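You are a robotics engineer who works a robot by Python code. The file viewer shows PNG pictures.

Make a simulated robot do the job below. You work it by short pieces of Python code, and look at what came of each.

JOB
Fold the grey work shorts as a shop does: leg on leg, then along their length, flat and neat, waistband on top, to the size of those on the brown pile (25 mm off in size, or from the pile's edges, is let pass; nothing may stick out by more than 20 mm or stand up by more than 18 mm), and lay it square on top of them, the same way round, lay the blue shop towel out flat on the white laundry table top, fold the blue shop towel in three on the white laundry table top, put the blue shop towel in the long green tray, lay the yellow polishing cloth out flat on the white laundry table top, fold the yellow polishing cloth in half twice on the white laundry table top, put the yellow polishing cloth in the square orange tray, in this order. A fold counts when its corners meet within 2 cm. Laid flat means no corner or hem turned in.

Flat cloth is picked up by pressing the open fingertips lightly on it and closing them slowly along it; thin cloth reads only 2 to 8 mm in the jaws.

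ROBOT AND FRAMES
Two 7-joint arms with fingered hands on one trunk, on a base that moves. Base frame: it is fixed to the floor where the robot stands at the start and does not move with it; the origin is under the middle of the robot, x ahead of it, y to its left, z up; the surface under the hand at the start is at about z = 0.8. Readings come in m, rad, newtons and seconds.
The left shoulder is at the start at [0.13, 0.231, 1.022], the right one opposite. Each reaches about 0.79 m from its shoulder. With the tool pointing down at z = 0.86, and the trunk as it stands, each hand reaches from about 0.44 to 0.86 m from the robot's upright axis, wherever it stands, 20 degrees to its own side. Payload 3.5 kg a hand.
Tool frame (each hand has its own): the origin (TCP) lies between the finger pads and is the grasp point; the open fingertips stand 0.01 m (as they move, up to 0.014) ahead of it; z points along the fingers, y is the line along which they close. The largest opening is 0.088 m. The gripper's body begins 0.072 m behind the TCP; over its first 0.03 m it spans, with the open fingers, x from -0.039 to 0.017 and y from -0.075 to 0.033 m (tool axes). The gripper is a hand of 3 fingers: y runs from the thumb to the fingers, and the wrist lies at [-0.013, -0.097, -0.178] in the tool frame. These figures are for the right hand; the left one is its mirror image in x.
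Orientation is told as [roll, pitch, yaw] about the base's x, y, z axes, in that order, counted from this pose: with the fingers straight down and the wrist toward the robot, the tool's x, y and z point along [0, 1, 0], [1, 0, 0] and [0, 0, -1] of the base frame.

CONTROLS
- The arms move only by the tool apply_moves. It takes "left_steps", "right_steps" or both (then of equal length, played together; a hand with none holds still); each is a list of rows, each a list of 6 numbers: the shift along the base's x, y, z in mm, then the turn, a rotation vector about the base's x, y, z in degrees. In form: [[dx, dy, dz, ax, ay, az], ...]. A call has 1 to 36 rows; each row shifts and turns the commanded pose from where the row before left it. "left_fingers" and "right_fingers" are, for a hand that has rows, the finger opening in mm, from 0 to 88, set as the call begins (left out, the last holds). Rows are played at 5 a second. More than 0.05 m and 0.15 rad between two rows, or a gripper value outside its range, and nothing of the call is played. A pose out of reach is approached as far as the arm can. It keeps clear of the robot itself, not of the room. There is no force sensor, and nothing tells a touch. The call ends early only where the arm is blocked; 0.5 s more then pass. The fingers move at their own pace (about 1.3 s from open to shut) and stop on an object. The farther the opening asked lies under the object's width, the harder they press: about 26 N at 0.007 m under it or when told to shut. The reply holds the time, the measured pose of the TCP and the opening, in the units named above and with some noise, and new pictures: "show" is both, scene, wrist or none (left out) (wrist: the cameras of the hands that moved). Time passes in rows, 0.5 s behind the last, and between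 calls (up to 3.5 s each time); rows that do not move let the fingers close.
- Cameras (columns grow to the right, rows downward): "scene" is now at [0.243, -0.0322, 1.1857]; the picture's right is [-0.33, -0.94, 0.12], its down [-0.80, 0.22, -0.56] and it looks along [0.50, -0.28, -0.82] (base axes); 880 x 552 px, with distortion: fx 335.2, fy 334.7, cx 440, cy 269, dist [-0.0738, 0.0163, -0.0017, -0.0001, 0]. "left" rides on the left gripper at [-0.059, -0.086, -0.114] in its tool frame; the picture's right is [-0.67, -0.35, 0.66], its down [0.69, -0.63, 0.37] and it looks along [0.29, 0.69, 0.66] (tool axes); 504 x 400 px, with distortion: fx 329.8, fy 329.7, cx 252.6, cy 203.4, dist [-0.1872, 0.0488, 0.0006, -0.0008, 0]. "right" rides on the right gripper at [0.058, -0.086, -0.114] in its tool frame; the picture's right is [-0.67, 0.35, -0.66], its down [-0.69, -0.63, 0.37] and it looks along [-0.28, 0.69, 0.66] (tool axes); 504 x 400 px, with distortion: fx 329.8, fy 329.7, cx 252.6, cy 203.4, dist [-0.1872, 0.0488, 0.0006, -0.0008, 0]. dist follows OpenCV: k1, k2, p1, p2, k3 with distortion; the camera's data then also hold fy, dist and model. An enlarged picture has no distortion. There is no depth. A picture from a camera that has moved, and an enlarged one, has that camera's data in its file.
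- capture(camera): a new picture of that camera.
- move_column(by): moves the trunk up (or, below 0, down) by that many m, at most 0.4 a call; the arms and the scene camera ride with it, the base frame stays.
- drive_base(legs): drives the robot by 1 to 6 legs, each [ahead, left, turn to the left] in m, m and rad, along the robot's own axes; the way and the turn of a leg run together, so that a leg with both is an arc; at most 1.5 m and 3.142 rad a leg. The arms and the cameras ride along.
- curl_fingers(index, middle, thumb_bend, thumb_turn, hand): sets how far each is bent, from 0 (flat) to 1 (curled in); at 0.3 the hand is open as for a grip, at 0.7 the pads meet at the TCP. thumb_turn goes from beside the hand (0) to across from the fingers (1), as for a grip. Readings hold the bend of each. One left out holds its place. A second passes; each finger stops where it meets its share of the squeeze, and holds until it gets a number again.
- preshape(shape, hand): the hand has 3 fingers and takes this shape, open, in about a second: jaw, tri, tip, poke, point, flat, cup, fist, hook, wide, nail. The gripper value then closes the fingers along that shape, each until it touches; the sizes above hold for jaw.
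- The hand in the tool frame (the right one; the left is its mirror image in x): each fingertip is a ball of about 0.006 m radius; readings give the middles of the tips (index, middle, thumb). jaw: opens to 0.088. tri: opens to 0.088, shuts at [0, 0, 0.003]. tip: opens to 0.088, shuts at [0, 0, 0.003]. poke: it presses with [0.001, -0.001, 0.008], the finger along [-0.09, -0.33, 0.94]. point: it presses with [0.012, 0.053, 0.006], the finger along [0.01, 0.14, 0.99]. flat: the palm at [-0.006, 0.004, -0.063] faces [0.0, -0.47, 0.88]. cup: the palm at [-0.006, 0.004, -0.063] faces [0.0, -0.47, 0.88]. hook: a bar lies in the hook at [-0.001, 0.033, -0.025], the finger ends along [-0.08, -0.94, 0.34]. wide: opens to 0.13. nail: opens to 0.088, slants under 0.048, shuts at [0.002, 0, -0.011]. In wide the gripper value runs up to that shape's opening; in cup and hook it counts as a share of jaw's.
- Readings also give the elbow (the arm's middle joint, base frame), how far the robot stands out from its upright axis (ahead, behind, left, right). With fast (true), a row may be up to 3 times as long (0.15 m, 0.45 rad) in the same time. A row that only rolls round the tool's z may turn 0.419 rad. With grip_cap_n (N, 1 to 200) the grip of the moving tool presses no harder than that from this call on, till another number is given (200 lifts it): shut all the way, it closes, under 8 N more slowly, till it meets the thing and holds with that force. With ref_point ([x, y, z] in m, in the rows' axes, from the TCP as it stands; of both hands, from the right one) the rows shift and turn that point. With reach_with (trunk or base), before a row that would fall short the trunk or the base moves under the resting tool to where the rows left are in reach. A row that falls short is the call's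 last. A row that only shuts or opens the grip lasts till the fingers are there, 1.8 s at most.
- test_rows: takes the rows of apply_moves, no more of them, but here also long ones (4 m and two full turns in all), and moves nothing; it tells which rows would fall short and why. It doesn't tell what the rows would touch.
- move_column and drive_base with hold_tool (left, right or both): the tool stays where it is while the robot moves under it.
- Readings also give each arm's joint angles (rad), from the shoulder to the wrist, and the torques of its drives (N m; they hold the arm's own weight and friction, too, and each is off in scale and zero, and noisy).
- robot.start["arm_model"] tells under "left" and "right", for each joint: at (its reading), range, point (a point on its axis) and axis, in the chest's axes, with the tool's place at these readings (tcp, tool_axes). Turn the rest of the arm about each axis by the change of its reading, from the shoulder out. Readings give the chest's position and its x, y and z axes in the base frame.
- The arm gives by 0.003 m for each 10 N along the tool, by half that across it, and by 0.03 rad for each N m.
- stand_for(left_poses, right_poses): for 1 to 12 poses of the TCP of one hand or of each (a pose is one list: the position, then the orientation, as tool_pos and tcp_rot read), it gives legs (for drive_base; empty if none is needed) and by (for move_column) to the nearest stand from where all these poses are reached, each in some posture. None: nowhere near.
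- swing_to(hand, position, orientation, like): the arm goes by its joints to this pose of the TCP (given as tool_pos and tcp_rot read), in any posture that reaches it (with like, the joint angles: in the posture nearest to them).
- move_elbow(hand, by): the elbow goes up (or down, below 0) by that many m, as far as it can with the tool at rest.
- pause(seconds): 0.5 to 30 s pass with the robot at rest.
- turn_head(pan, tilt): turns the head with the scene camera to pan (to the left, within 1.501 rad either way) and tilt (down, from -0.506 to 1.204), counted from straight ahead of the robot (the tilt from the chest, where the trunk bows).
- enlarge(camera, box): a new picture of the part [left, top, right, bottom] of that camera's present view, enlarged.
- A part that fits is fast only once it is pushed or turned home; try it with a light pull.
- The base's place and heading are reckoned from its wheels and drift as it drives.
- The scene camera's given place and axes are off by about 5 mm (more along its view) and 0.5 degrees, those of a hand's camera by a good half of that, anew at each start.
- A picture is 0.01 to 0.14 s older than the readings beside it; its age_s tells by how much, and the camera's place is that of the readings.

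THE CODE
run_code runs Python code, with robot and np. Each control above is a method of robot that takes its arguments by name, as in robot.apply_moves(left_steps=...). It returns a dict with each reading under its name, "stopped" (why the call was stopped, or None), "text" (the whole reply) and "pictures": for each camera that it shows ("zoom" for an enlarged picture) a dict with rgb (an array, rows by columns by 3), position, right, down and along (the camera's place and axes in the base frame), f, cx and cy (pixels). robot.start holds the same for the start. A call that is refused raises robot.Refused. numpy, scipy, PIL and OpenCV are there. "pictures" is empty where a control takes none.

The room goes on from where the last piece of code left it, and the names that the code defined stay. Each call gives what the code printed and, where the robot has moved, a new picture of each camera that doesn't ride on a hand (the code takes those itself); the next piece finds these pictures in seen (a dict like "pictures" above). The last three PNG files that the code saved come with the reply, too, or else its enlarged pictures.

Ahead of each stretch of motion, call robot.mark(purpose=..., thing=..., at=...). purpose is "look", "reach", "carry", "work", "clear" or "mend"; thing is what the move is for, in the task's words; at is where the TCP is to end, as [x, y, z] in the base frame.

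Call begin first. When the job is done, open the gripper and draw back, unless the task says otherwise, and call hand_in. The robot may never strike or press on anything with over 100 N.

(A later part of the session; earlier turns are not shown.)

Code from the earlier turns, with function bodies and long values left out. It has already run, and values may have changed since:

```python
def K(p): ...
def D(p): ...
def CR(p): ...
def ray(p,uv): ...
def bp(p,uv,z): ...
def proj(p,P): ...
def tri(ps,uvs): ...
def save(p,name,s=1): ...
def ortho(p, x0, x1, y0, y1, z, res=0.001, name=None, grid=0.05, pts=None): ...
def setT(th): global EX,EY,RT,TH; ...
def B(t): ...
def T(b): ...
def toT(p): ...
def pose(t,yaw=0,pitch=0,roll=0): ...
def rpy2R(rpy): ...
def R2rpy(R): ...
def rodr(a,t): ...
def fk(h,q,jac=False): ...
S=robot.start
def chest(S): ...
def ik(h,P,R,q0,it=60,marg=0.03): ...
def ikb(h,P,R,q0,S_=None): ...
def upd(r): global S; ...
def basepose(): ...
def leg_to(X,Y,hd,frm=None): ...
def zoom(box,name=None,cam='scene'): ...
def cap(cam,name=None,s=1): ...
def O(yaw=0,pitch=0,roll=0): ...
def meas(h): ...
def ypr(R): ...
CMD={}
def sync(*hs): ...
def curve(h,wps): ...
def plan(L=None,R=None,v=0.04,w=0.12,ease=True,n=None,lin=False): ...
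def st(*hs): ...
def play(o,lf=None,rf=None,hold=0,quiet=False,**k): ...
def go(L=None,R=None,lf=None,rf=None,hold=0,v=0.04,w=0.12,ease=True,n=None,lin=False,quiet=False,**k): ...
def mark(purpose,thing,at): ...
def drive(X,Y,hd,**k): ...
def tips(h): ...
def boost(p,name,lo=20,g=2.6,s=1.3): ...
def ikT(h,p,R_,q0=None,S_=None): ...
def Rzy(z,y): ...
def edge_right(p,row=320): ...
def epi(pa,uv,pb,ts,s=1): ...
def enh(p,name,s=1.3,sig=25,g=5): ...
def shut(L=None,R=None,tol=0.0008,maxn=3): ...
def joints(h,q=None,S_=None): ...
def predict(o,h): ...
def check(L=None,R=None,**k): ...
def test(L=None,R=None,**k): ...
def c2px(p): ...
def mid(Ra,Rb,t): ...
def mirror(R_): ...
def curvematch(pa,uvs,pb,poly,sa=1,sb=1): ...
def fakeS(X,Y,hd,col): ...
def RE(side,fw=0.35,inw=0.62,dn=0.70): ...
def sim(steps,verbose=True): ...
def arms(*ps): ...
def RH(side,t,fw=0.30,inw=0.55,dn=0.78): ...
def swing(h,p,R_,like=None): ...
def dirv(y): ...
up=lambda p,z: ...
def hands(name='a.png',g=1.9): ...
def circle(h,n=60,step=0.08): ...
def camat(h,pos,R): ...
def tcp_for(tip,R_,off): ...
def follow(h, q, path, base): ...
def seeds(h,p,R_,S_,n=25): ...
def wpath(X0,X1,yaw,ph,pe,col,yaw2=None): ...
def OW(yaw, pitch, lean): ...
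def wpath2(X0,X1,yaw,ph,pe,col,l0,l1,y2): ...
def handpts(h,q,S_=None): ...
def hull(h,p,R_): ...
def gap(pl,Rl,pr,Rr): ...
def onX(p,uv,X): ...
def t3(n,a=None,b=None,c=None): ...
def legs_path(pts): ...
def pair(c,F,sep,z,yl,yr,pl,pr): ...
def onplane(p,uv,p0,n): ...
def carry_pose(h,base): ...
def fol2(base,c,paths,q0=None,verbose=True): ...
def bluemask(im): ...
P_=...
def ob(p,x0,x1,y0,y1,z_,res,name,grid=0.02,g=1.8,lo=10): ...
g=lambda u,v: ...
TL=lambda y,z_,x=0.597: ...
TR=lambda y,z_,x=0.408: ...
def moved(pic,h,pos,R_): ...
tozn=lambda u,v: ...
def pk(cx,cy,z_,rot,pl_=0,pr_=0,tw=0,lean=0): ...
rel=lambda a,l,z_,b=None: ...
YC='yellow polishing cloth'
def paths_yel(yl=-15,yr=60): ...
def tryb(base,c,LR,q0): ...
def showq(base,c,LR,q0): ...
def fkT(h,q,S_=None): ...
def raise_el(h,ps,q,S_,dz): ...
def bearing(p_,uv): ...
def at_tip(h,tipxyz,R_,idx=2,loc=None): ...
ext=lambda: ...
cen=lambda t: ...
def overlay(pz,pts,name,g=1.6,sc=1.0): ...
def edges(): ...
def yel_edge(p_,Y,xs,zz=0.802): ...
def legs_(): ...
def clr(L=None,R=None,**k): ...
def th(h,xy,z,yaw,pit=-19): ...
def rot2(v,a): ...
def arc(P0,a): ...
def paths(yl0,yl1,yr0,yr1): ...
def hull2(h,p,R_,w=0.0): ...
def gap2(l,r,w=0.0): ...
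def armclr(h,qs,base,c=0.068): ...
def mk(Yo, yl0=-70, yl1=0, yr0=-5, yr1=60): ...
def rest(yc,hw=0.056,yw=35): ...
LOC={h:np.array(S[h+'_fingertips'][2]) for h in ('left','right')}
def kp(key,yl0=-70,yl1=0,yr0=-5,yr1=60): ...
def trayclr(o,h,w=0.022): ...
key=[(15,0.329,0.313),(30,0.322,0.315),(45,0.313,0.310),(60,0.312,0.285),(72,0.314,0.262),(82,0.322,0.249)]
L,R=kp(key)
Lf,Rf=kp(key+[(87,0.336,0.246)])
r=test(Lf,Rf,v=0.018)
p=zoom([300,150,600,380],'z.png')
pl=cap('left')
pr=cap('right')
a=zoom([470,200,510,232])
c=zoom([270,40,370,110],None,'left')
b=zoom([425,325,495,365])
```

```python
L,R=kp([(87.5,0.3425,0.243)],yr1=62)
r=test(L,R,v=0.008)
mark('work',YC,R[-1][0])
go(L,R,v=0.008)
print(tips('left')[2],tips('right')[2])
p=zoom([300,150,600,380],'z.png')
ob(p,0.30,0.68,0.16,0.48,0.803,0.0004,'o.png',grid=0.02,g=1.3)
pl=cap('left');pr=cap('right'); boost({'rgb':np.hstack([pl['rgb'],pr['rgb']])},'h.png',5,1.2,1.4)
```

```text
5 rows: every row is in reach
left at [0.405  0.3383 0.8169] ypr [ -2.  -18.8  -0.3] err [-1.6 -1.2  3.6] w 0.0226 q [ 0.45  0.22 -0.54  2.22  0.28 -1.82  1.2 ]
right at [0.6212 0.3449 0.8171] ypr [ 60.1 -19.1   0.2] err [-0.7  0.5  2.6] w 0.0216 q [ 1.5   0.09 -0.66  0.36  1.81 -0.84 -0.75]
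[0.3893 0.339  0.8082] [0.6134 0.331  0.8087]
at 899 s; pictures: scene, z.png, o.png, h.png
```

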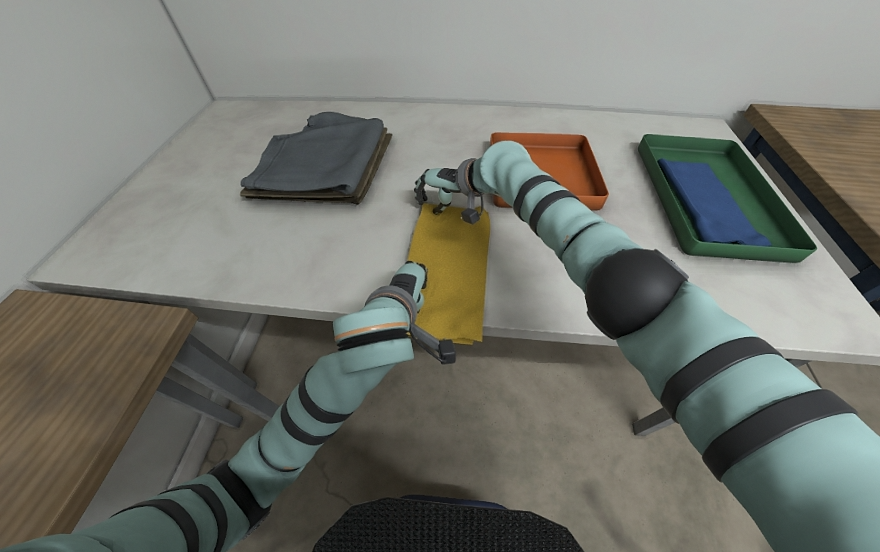

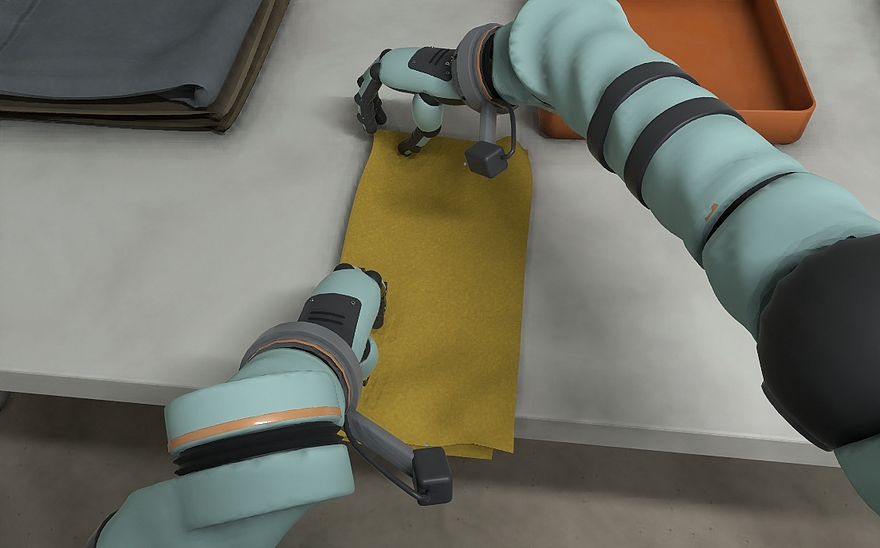

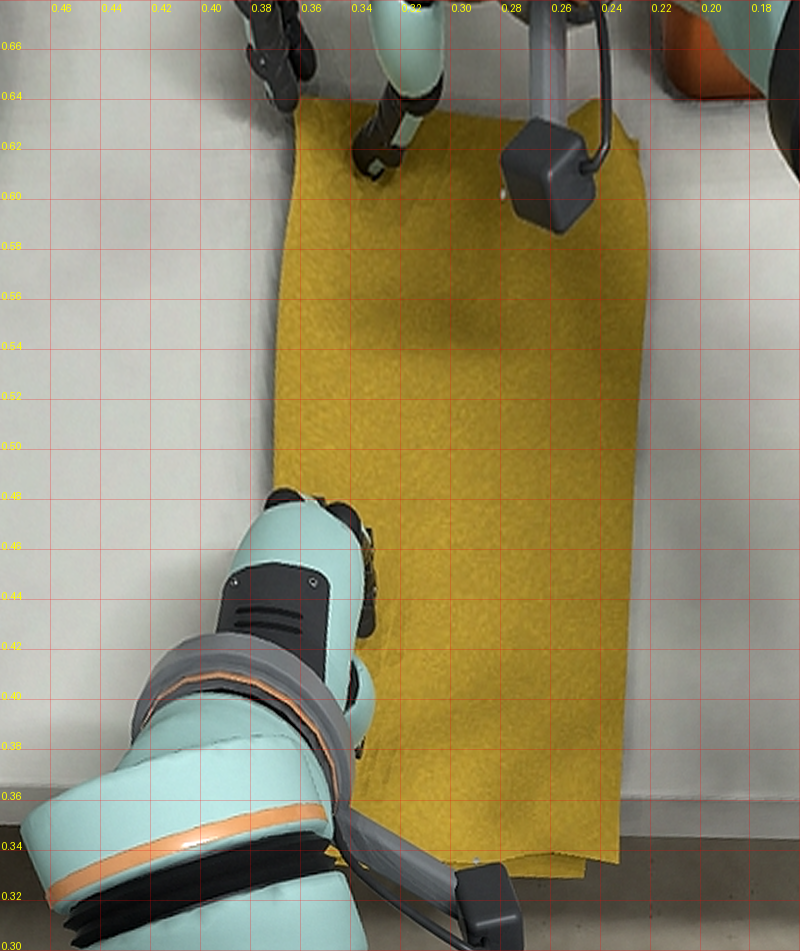

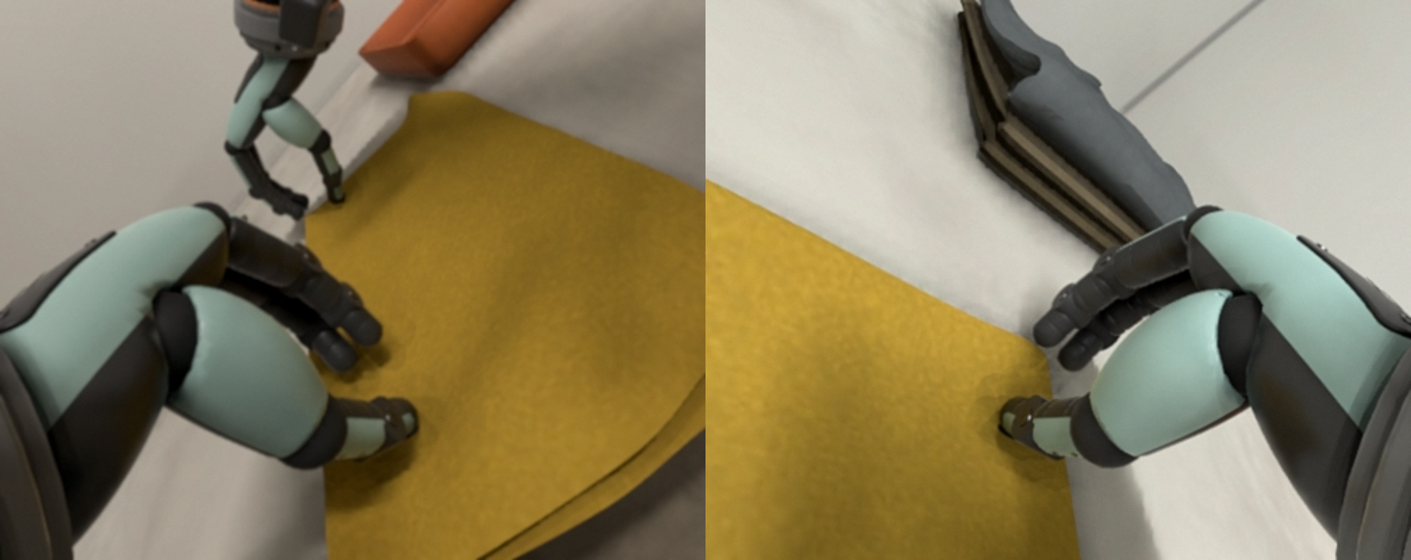

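```python
R=[th('right',(0.608,0.328),0.828,58),th('right',(0.595,0.26),0.85,56,-22),th('right',(0.585,0.19),0.826,55,-24)]
test(None,R,v=0.025); print(trayclr(plan(None,R,v=0.005),'right'))
mark('mend',YC,R[-1][0])
go(None,R,v=0.025)
pr=cap('right','r.png')
u=proj(pr,np.array([0.615,0.235,0.806])); print(u)
a=zoom([u[0]-50,u[1]-40,u[0]+50,u[1]+40],None,'right'); boost(a,'a.png',20,1.6,1.8)
b=zoom([455,190,510,230]); boost(b,'b.png',10,1.5,1.0)
```

```text
8 rows: every row is in reach
0.016
right at [0.594  0.2038 0.8367] ypr [ 54.9 -24.1   0. ] err [-0.1  1.1  0.6] w 0.0213 q [ 1.14  0.62 -0.74  1.23  1.69 -0.76 -0.34]
[208.647  252.2955]
at 902 s; pictures: scene, r.png, a.png, b.png
```

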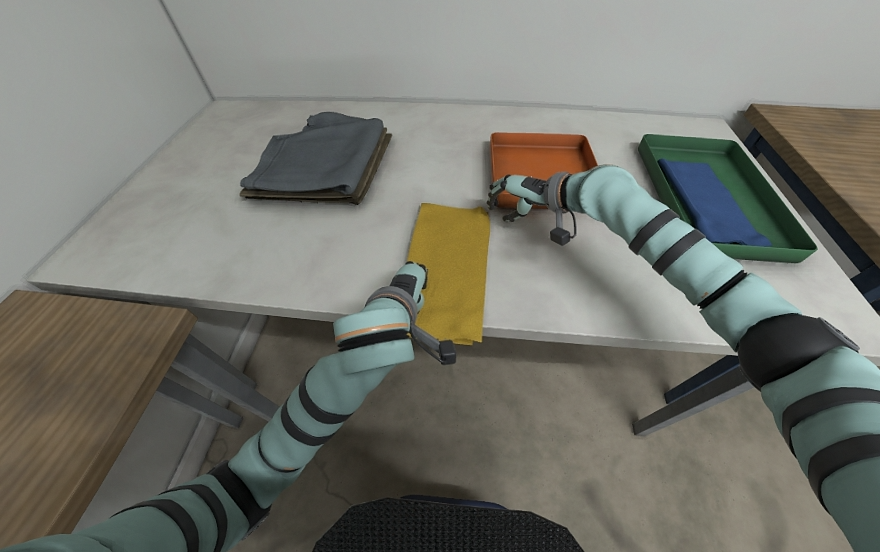

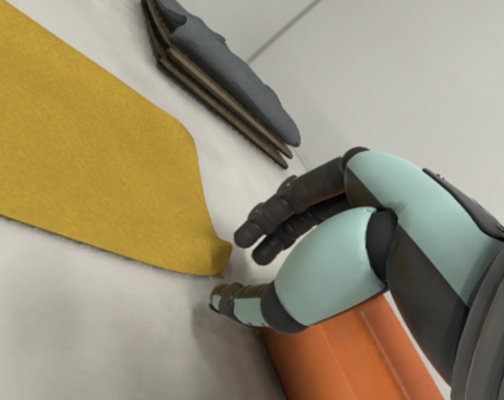

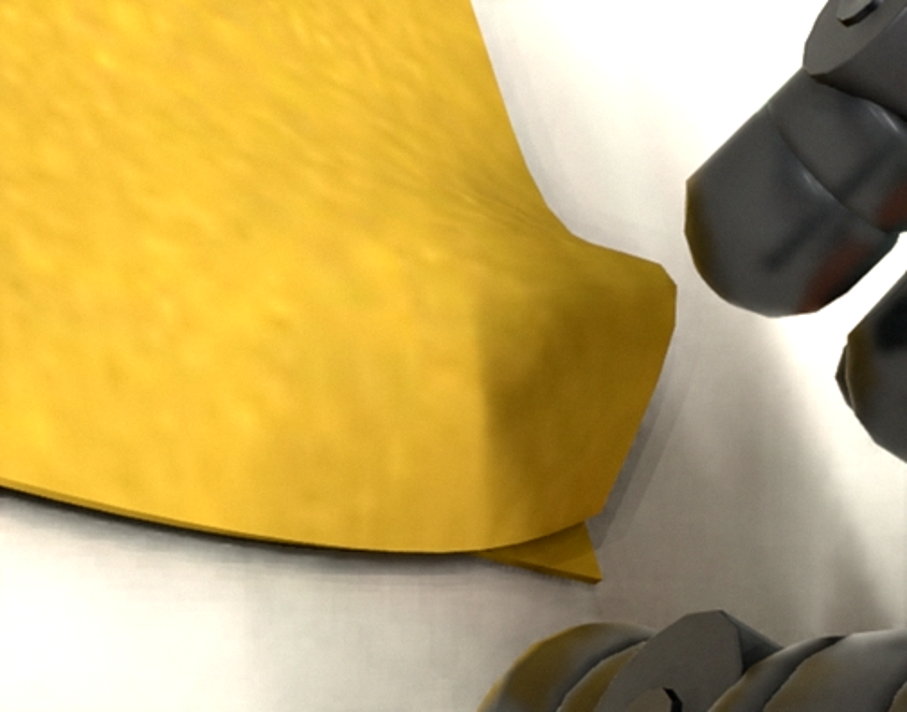

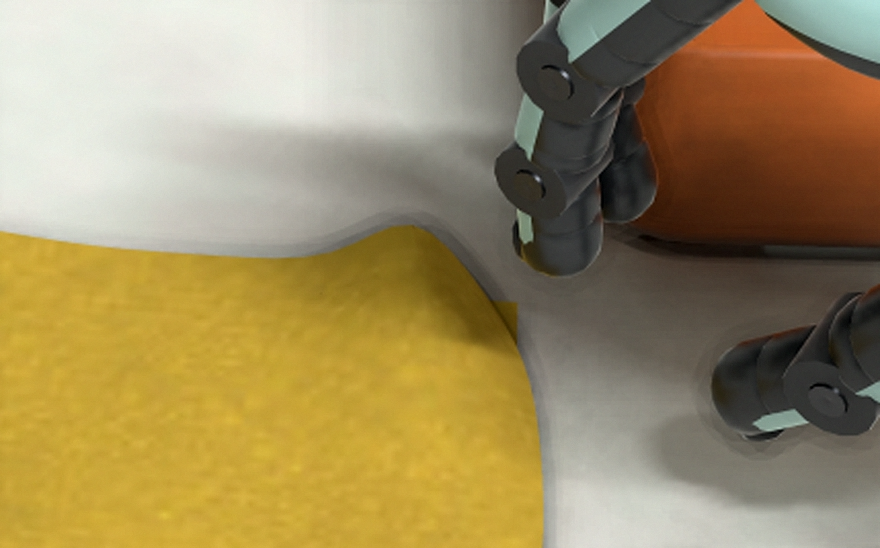

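```python
s_=1.8
print('bottom',tri([a,b],[(600/s_,578/s_),(517,302)]))
print('apex',tri([a,b],[(670/s_,275/s_),(412,226)]))
for z in (0.802,0.804,0.806,0.809):
    X=bp(a,(600/s_,513/s_),z); print(z,X,proj(b,X))
print('foot',bp(a,(570/s_,235/s_),0.804), bp(a,(480/s_,550/s_),0.803))
```

```text
bottom (array([0.6298, 0.2235, 0.7992]), [8.270299157926804, 7.062910280522003])
apex (array([0.6299, 0.2405, 0.8133]), [7.793158407361761, 6.9595634036769285])
0.802 [0.6299 0.2272 0.802 ] [496.7191 279.4517]
0.804 [0.6269 0.2255 0.804 ] [509.6231 283.8942]
0.806 [0.6239 0.2237 0.806 ] [522.6615 288.383 ]
0.809 [0.6194 0.221  0.809 ] [542.4757 295.2046]
foot [0.6355 0.2521 0.804 ] [0.6136 0.2208 0.803 ]
at 902 s; pictures: none, as the robot has not moved
```

```python
R=[th('right',(0.588,0.228),0.820,55,-21),th('right',(0.597,0.239),0.8095,55,-19),th('right',(0.624,0.240),0.8075,55,-19),th('right',(0.620,0.238),0.822,55,-19),th('right',(0.585,0.205),0.84,52,-23)]
vv=[0.015,0.008,0.006,0.008,0.02]
test(None,R,v=vv); print(trayclr(plan(None,R,v=0.003),'right'))
mark('mend',YC,R[2][0])
go(None,R,v=vv,lin=True)
pr=cap('right')
u=proj(pr,np.array([0.615,0.235,0.806])); print(u)
a=zoom([u[0]-50,u[1]-40,u[0]+50,u[1]+40],None,'right'); boost(a,'a.png',20,1.6,1.8)
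b=zoom([455,190,510,230]); boost(b,'b.png',10,1.5,1.0)
```

```text
15 rows: every row is in reach
0.004
right at [0.5952 0.2182 0.8503] ypr [ 51.8 -22.9   0. ] err [0.3 0.9 0.4] w 0.023 q [ 1.2   0.65 -0.83  1.27  1.56 -0.72 -0.13]
[196.6324 280.638 ]
at 905 s; pictures: scene, a.png, b.png
```

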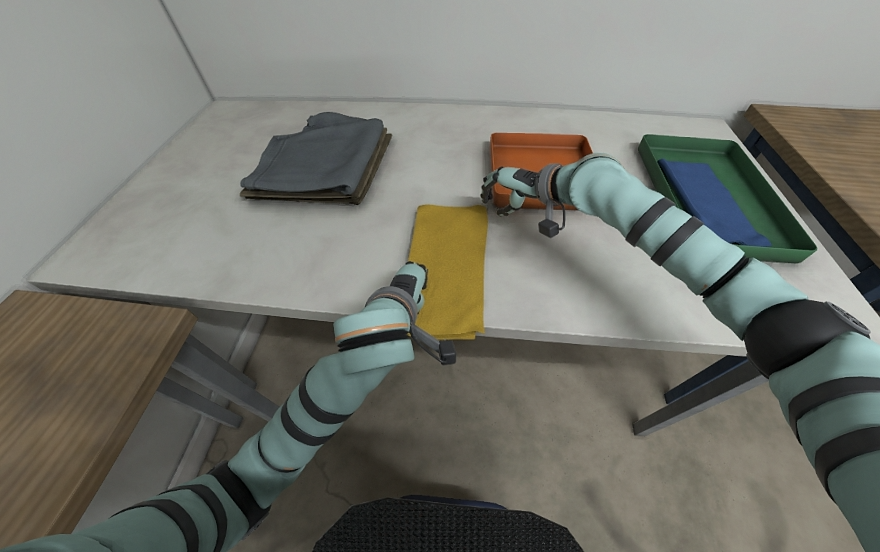

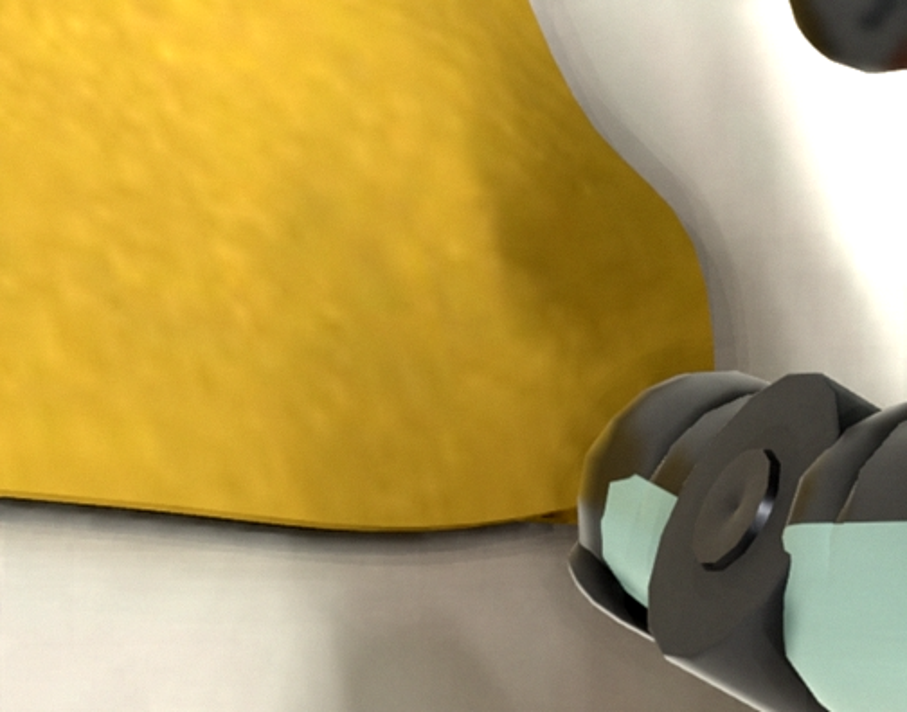

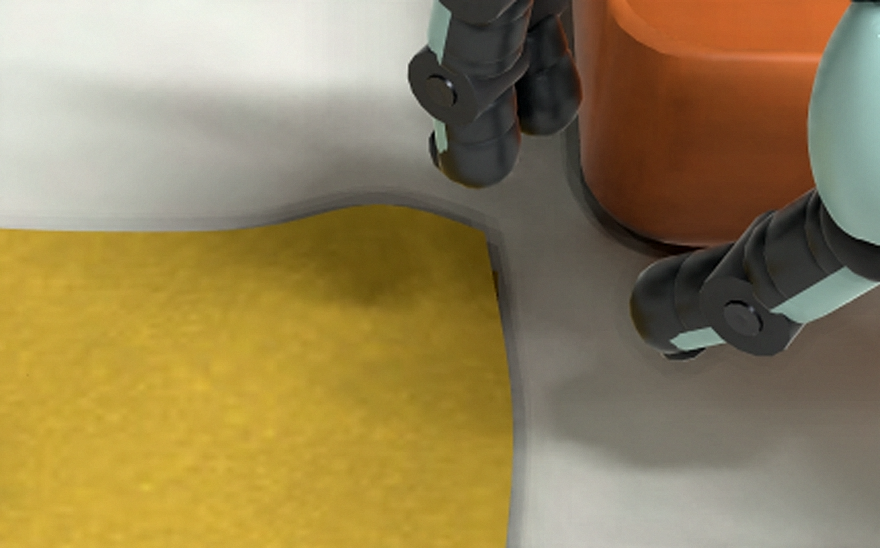

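```python
p=zoom([330,180,570,370],'z.png')
ob(p,0.30,0.68,0.16,0.48,0.803,0.0004,'o.png',grid=0.02,g=1.3)
b=zoom([400,310,500,365]); ob(b,0.31,0.39,0.20,0.38,0.80,0.0002,'b.png',grid=0.01,g=1.3)
```

```text
at 905 s; pictures: z.png, o.png, b.png
```

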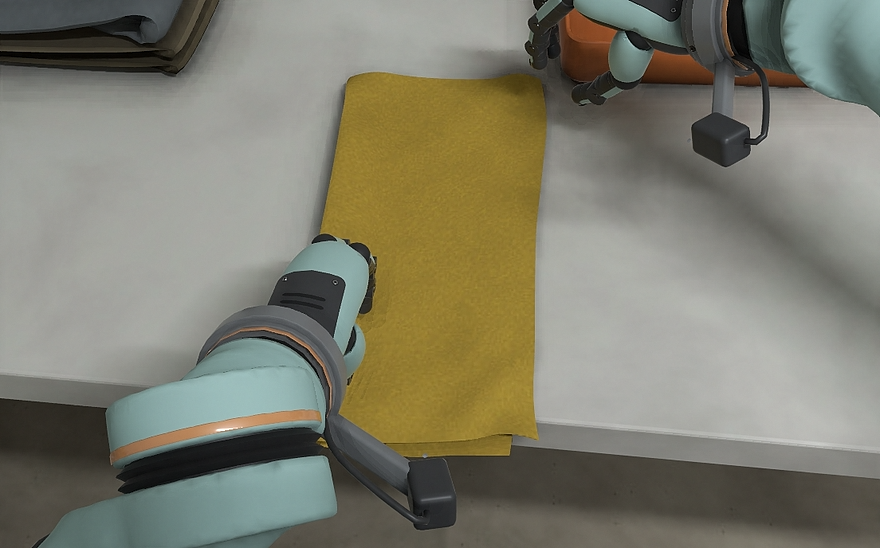

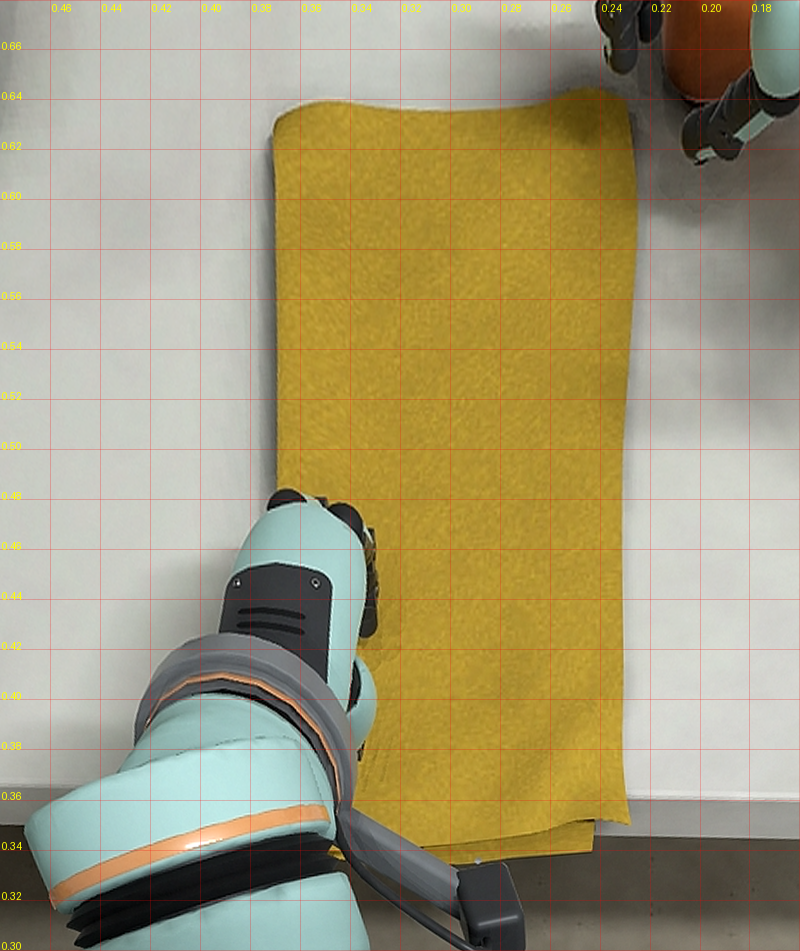

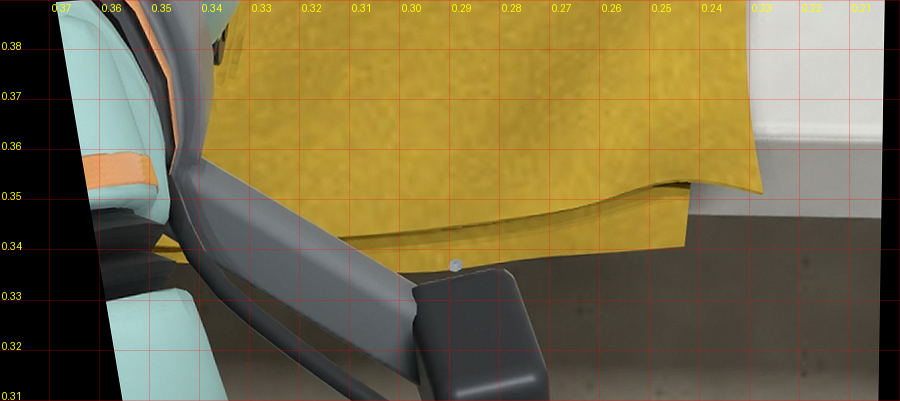

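```python
pl=cap('left'); boost(pl,'l.png',5,1.7,1.8)
ob(pl,0.32,0.50,0.21,0.40,0.803,0.0002,'o.png',grid=0.01,g=1.7)
```

```text
at 905 s; pictures: l.png, o.png
```

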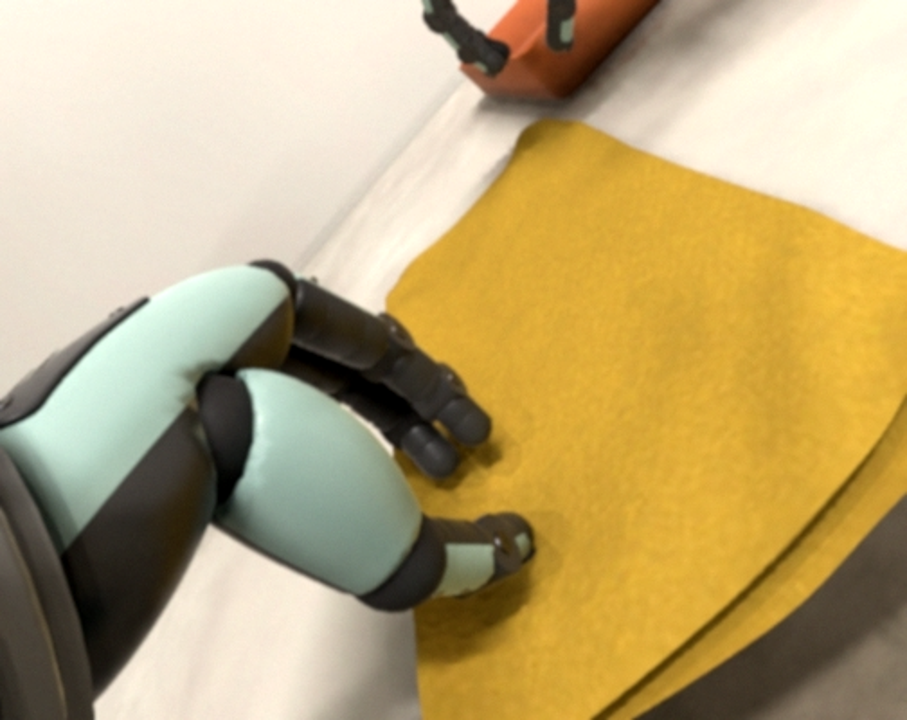

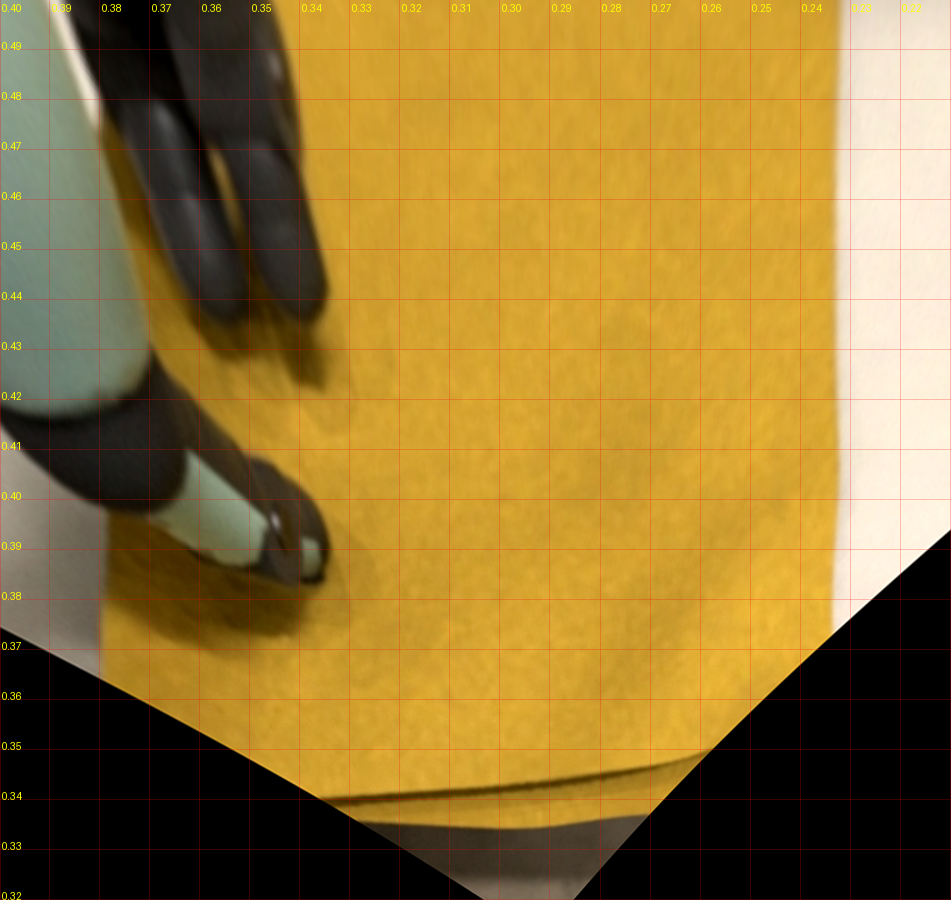

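```python
R=[(P_(0.50,0.18,0.86),O(50,-28,0)),(P_(0.39,0.175,0.85),O(45,-36,0)),(P_(0.335,0.195,0.825),O(42,-42,0))]
test(None,R,v=0.035); clr([CMD['left']]*3,R,v=0.035)
print([gap2(CMD['left'],r,0.03) for r in R])
```

```text
9 rows: every row is in reach
{'left': 0.134, 'right': 0.132, 'gap': 0.056}
[0.131, 0.107, 0.059]
at 905 s; pictures: scene
```

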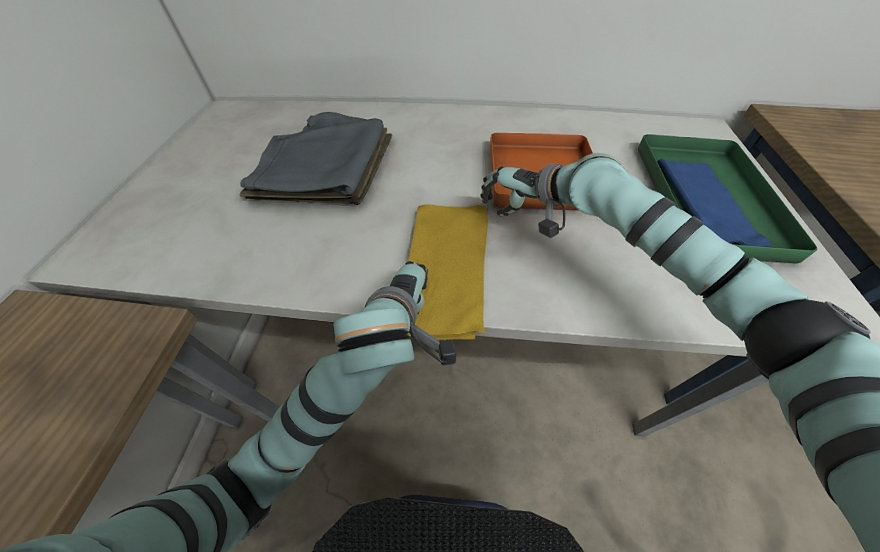

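```python
mark('reach',YC,R[-1][0])
go(None,R,v=0.035)
pr=cap('right'); boost(pr,'r.png',5,1.2,1.8)
u=proj(pr,np.array([0.355,0.25,0.803])); print(u,pr['position'])
a=zoom([u[0]-80,u[1]-64,u[0]+80,u[1]+64],None,'right'); boost(a,'a.png',20,1.6,1.8)
b=zoom([440,305,510,355]); boost(b,'b.png',10,1.5,1.0)
```

```text
right at [0.3345 0.1962 0.8261] ypr [ 41.7 -42.1   0.2] err [-0.5  1.2  1.1] w 0.023 q [ 0.17  0.65 -0.54  2.36  0.36 -0.62  0.48]
[168.3183 226.107 ] [0.1907 0.1446 0.8539]
at 908 s; pictures: scene, r.png, a.png, b.png
```

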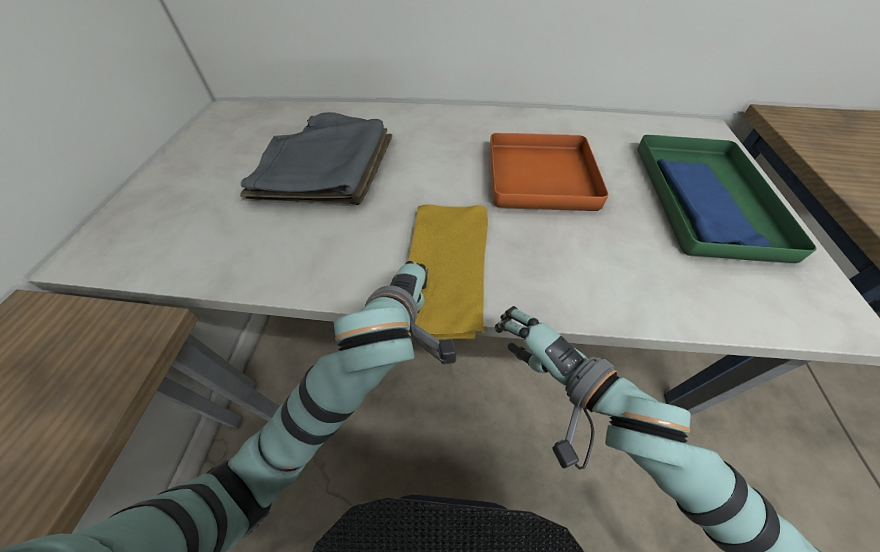

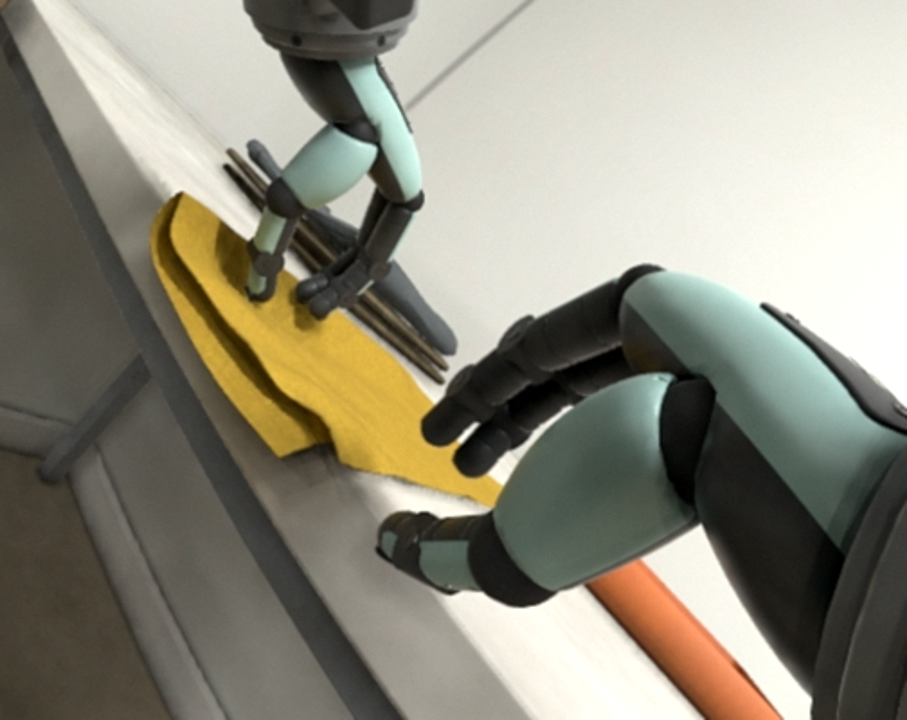

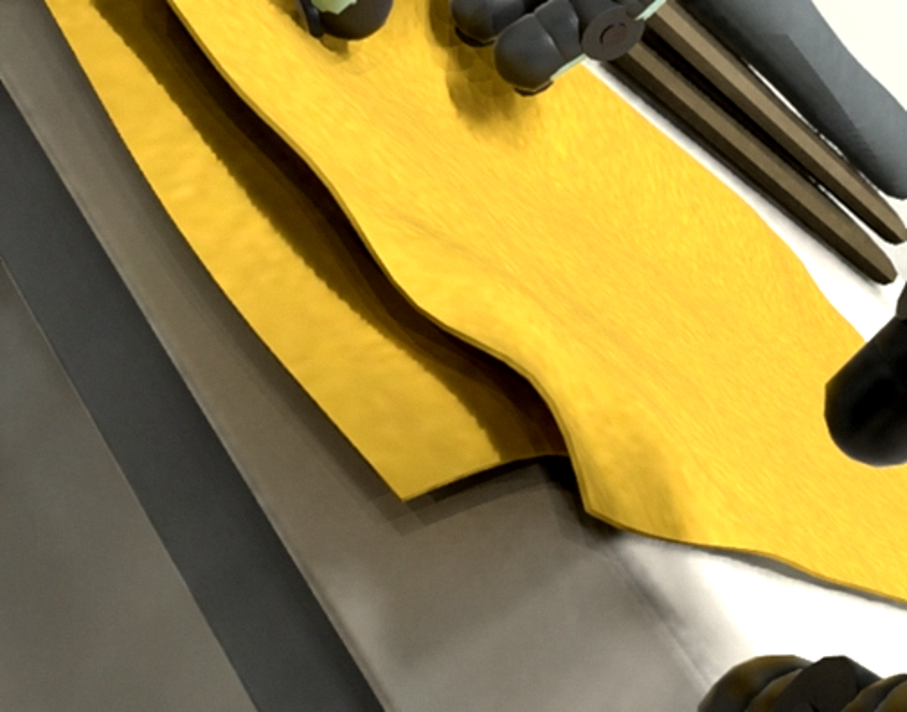

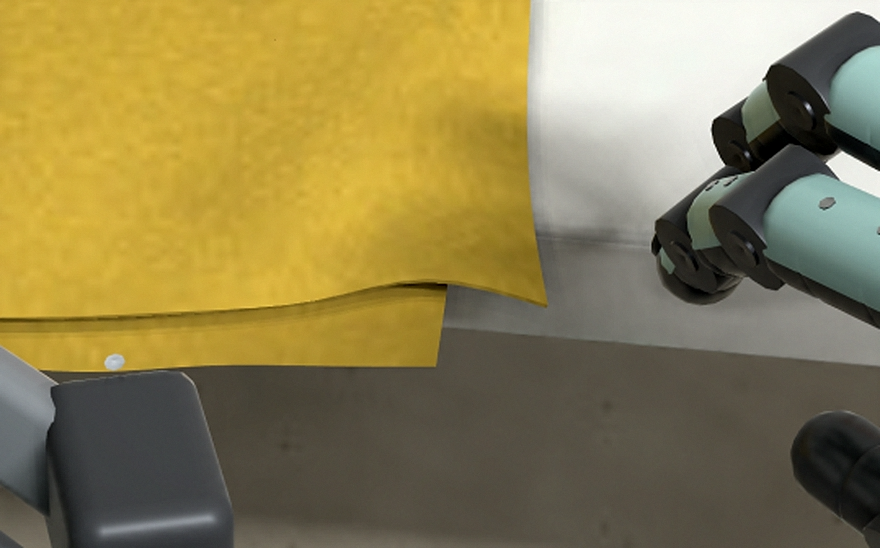

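```python
s_=1.8
print('bottom corner',tri([a,b],[(403/s_,498/s_),(437,367)]))
print('top corner',tri([a,b],[(587/s_,512/s_),(547,305)]))
```

```text
bottom corner (array([0.3479, 0.2407, 0.7882]), [10.572101124205517, 13.550490732992834])
top corner (array([0.3517, 0.2259, 0.8023]), [9.406027547042406, 12.253448647382918])
at 908 s; pictures: none, as the robot has not moved
```

```python
loc40=np.array([0,-0.0268,0.0012])
def thr(xyz,yaw=42,pit=-42,loc=loc40): return at_tip('right',xyz,O(yaw,pit,0),loc=loc)
tl=CMD['left'][0]+CMD['left'][1]@LOC['left']; print(tl)
for yl in (-2,-15,-25,-30):
    l=th('left',tl[:2],0.8062,yl); print(yl,[gap2(l,thr((0.357,y,0.789),yw),0.04) for y,yw in ((0.255,42),(0.255,50),(0.255,35))])
L=[th('left',tl[:2],0.8062,-14),th('left',tl[:2],0.8062,-26),th('left',tl[:2],0.8062,-26)]
R=[thr((0.322,0.222,0.795),44),thr((0.336,0.252,0.7885),45),thr((0.3575,0.256,0.789),45)]
vv=[0.02,0.015,0.006]
test(L,R,v=vv); clr(L,R,v=vv)
o=plan(L,R,v=vv); print([gap2((a,b.as_matrix()),(c,d.as_matrix()),0.04) for a,b,c,d in zip(o['left'][1],o['left'][2],o['right'][1],o['right'][2])])
```

```text
[0.3898 0.34   0.8058]
-2 [0.03, 0.033, 0.027]
-15 [0.046, 0.041, 0.049]
-25 [0.045, 0.043, 0.045]
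-30 [0.041, 0.039, 0.041]
9 rows: every row is in reach
{'left': 0.114, 'right': 0.104, 'gap': 0.031}
[0.058, 0.054, 0.051, 0.049, 0.049, 0.046, 0.046, 0.047, 0.044, 0.042]
at 908 s; pictures: scene
```

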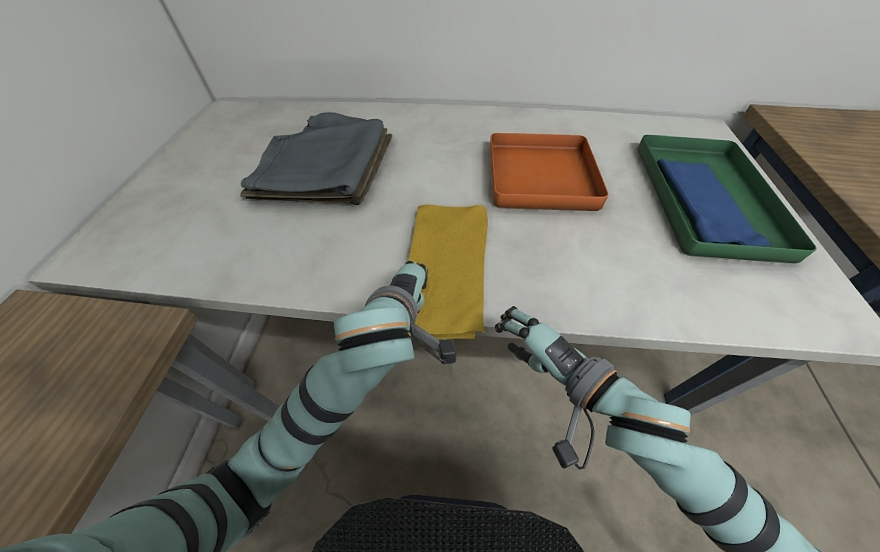

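```python
R=[thr((0.322,0.222,0.801),45),thr((0.335,0.254,0.7965),47),thr((0.345,0.256,0.7945),47),thr((0.3575,0.256,0.789),47)]
vv=[0.02,0.015,0.006,0.005]
test(None,R,v=vv); clr([CMD['left']]*4,R,v=vv)
mark('mend',YC,R[-1][0])
go(None,R,rf=40,v=vv)
print(tips('right'),S['right_fingertips'])
pr=cap('right'); boost(pr,'r.png',5,1.2,1.8)
b=zoom([420,295,510,360]); boost(b,'b.png',10,1.5,1.0)
pl=cap('left'); boost(pl,'l.png',5,1.5,1.5)
```

```text
10 rows: every row is in reach
{'left': 0.134, 'right': 0.102, 'gap': 0.017}
right at [0.3695 0.2721 0.8073] ypr [ 46.7 -42.1   0.1] err [-1.   2.1 -0.5] w 0.0398 q [ 0.38  0.48 -0.68  2.12  0.36 -0.62  0.44]
[[0.3806 0.29   0.8228]
 [0.3912 0.2818 0.8221]
 [0.3564 0.2584 0.7874]] [[0.0042, 0.0257, 0.0023], [-0.0091, 0.0262, 0.0037], [0.0001, -0.0274, 0.002]]
at 910 s; pictures: scene, r.png, b.png, l.png
```

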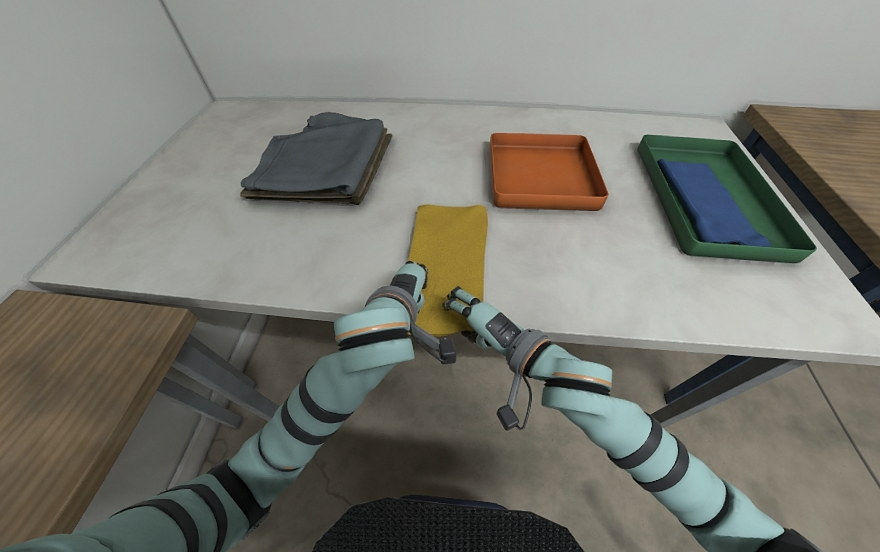

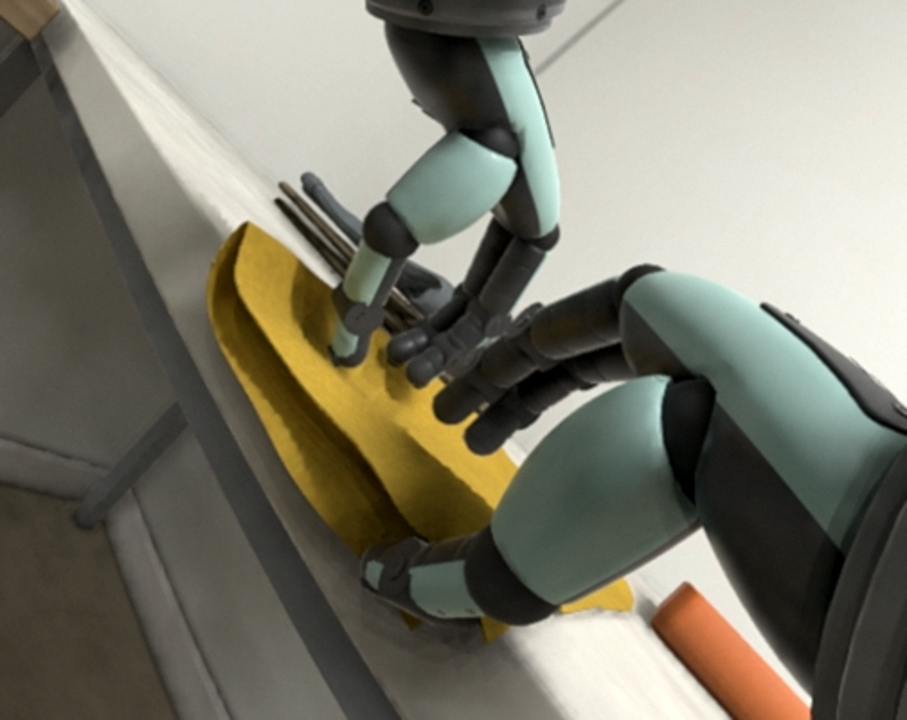

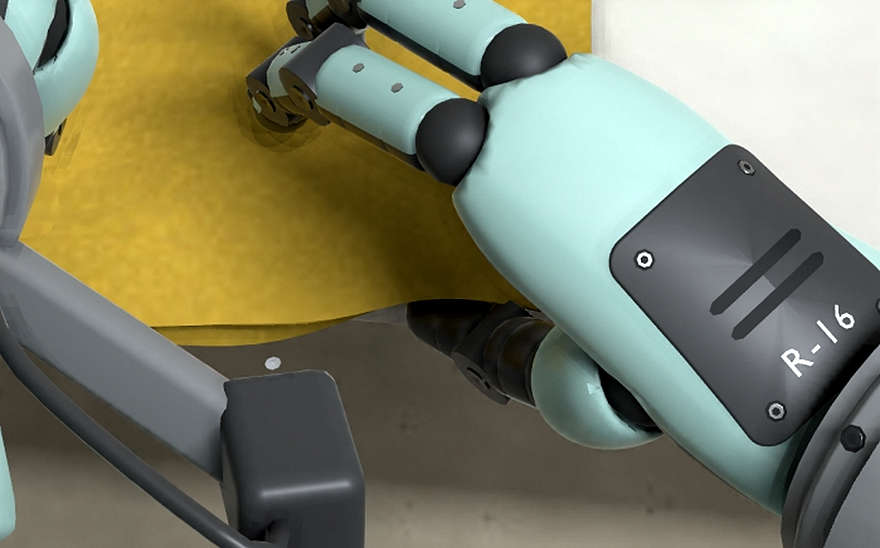

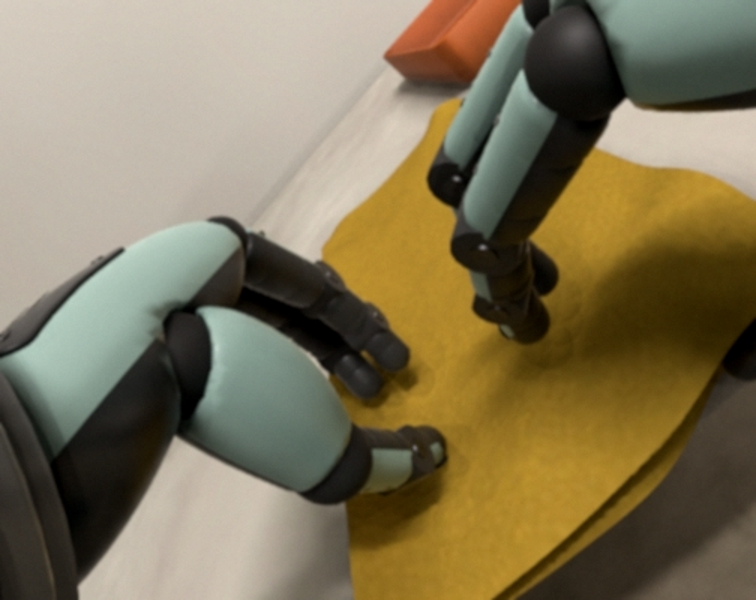

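```python
a0=zoom([190,290,330,380],None,'right')
L=[th('left',tl[:2],0.8064,-2),th('left',tl[:2]+np.array([0.0015,0.013]),0.8064,-2)]
R=[thr((0.3600,0.256,0.7895),47),thr((0.3600,0.256,0.7895),47)]
mark('mend',YC,L[-1][0])
go(L,R,v=[0.0015,0.003],lin=True)
print(tips('left')[2],tips('right')[2])
pr=cap('right'); boost(pr,'r.png',5,1.2,1.8)
a1=zoom([190,290,330,380],None,'right'); boost({'rgb':np.hstack([a0['rgb'],a1['rgb']])},'a.png',5,1.8,1.3)
p=zoom([330,180,570,370]); ob(p,0.30,0.68,0.16,0.48,0.803,0.0004,'o.png',grid=0.02,g=1.3)
pl=cap('left')
```

```text
left at [0.4066 0.3507 0.8141] ypr [ -2.  -18.9  -0.2] err [-1.5 -1.9  0.2] w 0.0191 q [ 0.44  0.25 -0.52  2.23  0.3  -1.79  1.18]
right at [0.3715 0.2711 0.809 ] ypr [ 46.5 -42.1   0.4] err [-1.5  1.2  0.7] w 0.0409 q [ 0.39  0.48 -0.68  2.12  0.37 -0.62  0.44]
[0.394  0.3507 0.8075] [0.3573 0.2582 0.7888]
at 912 s; pictures: scene, r.png, a.png, o.png
```

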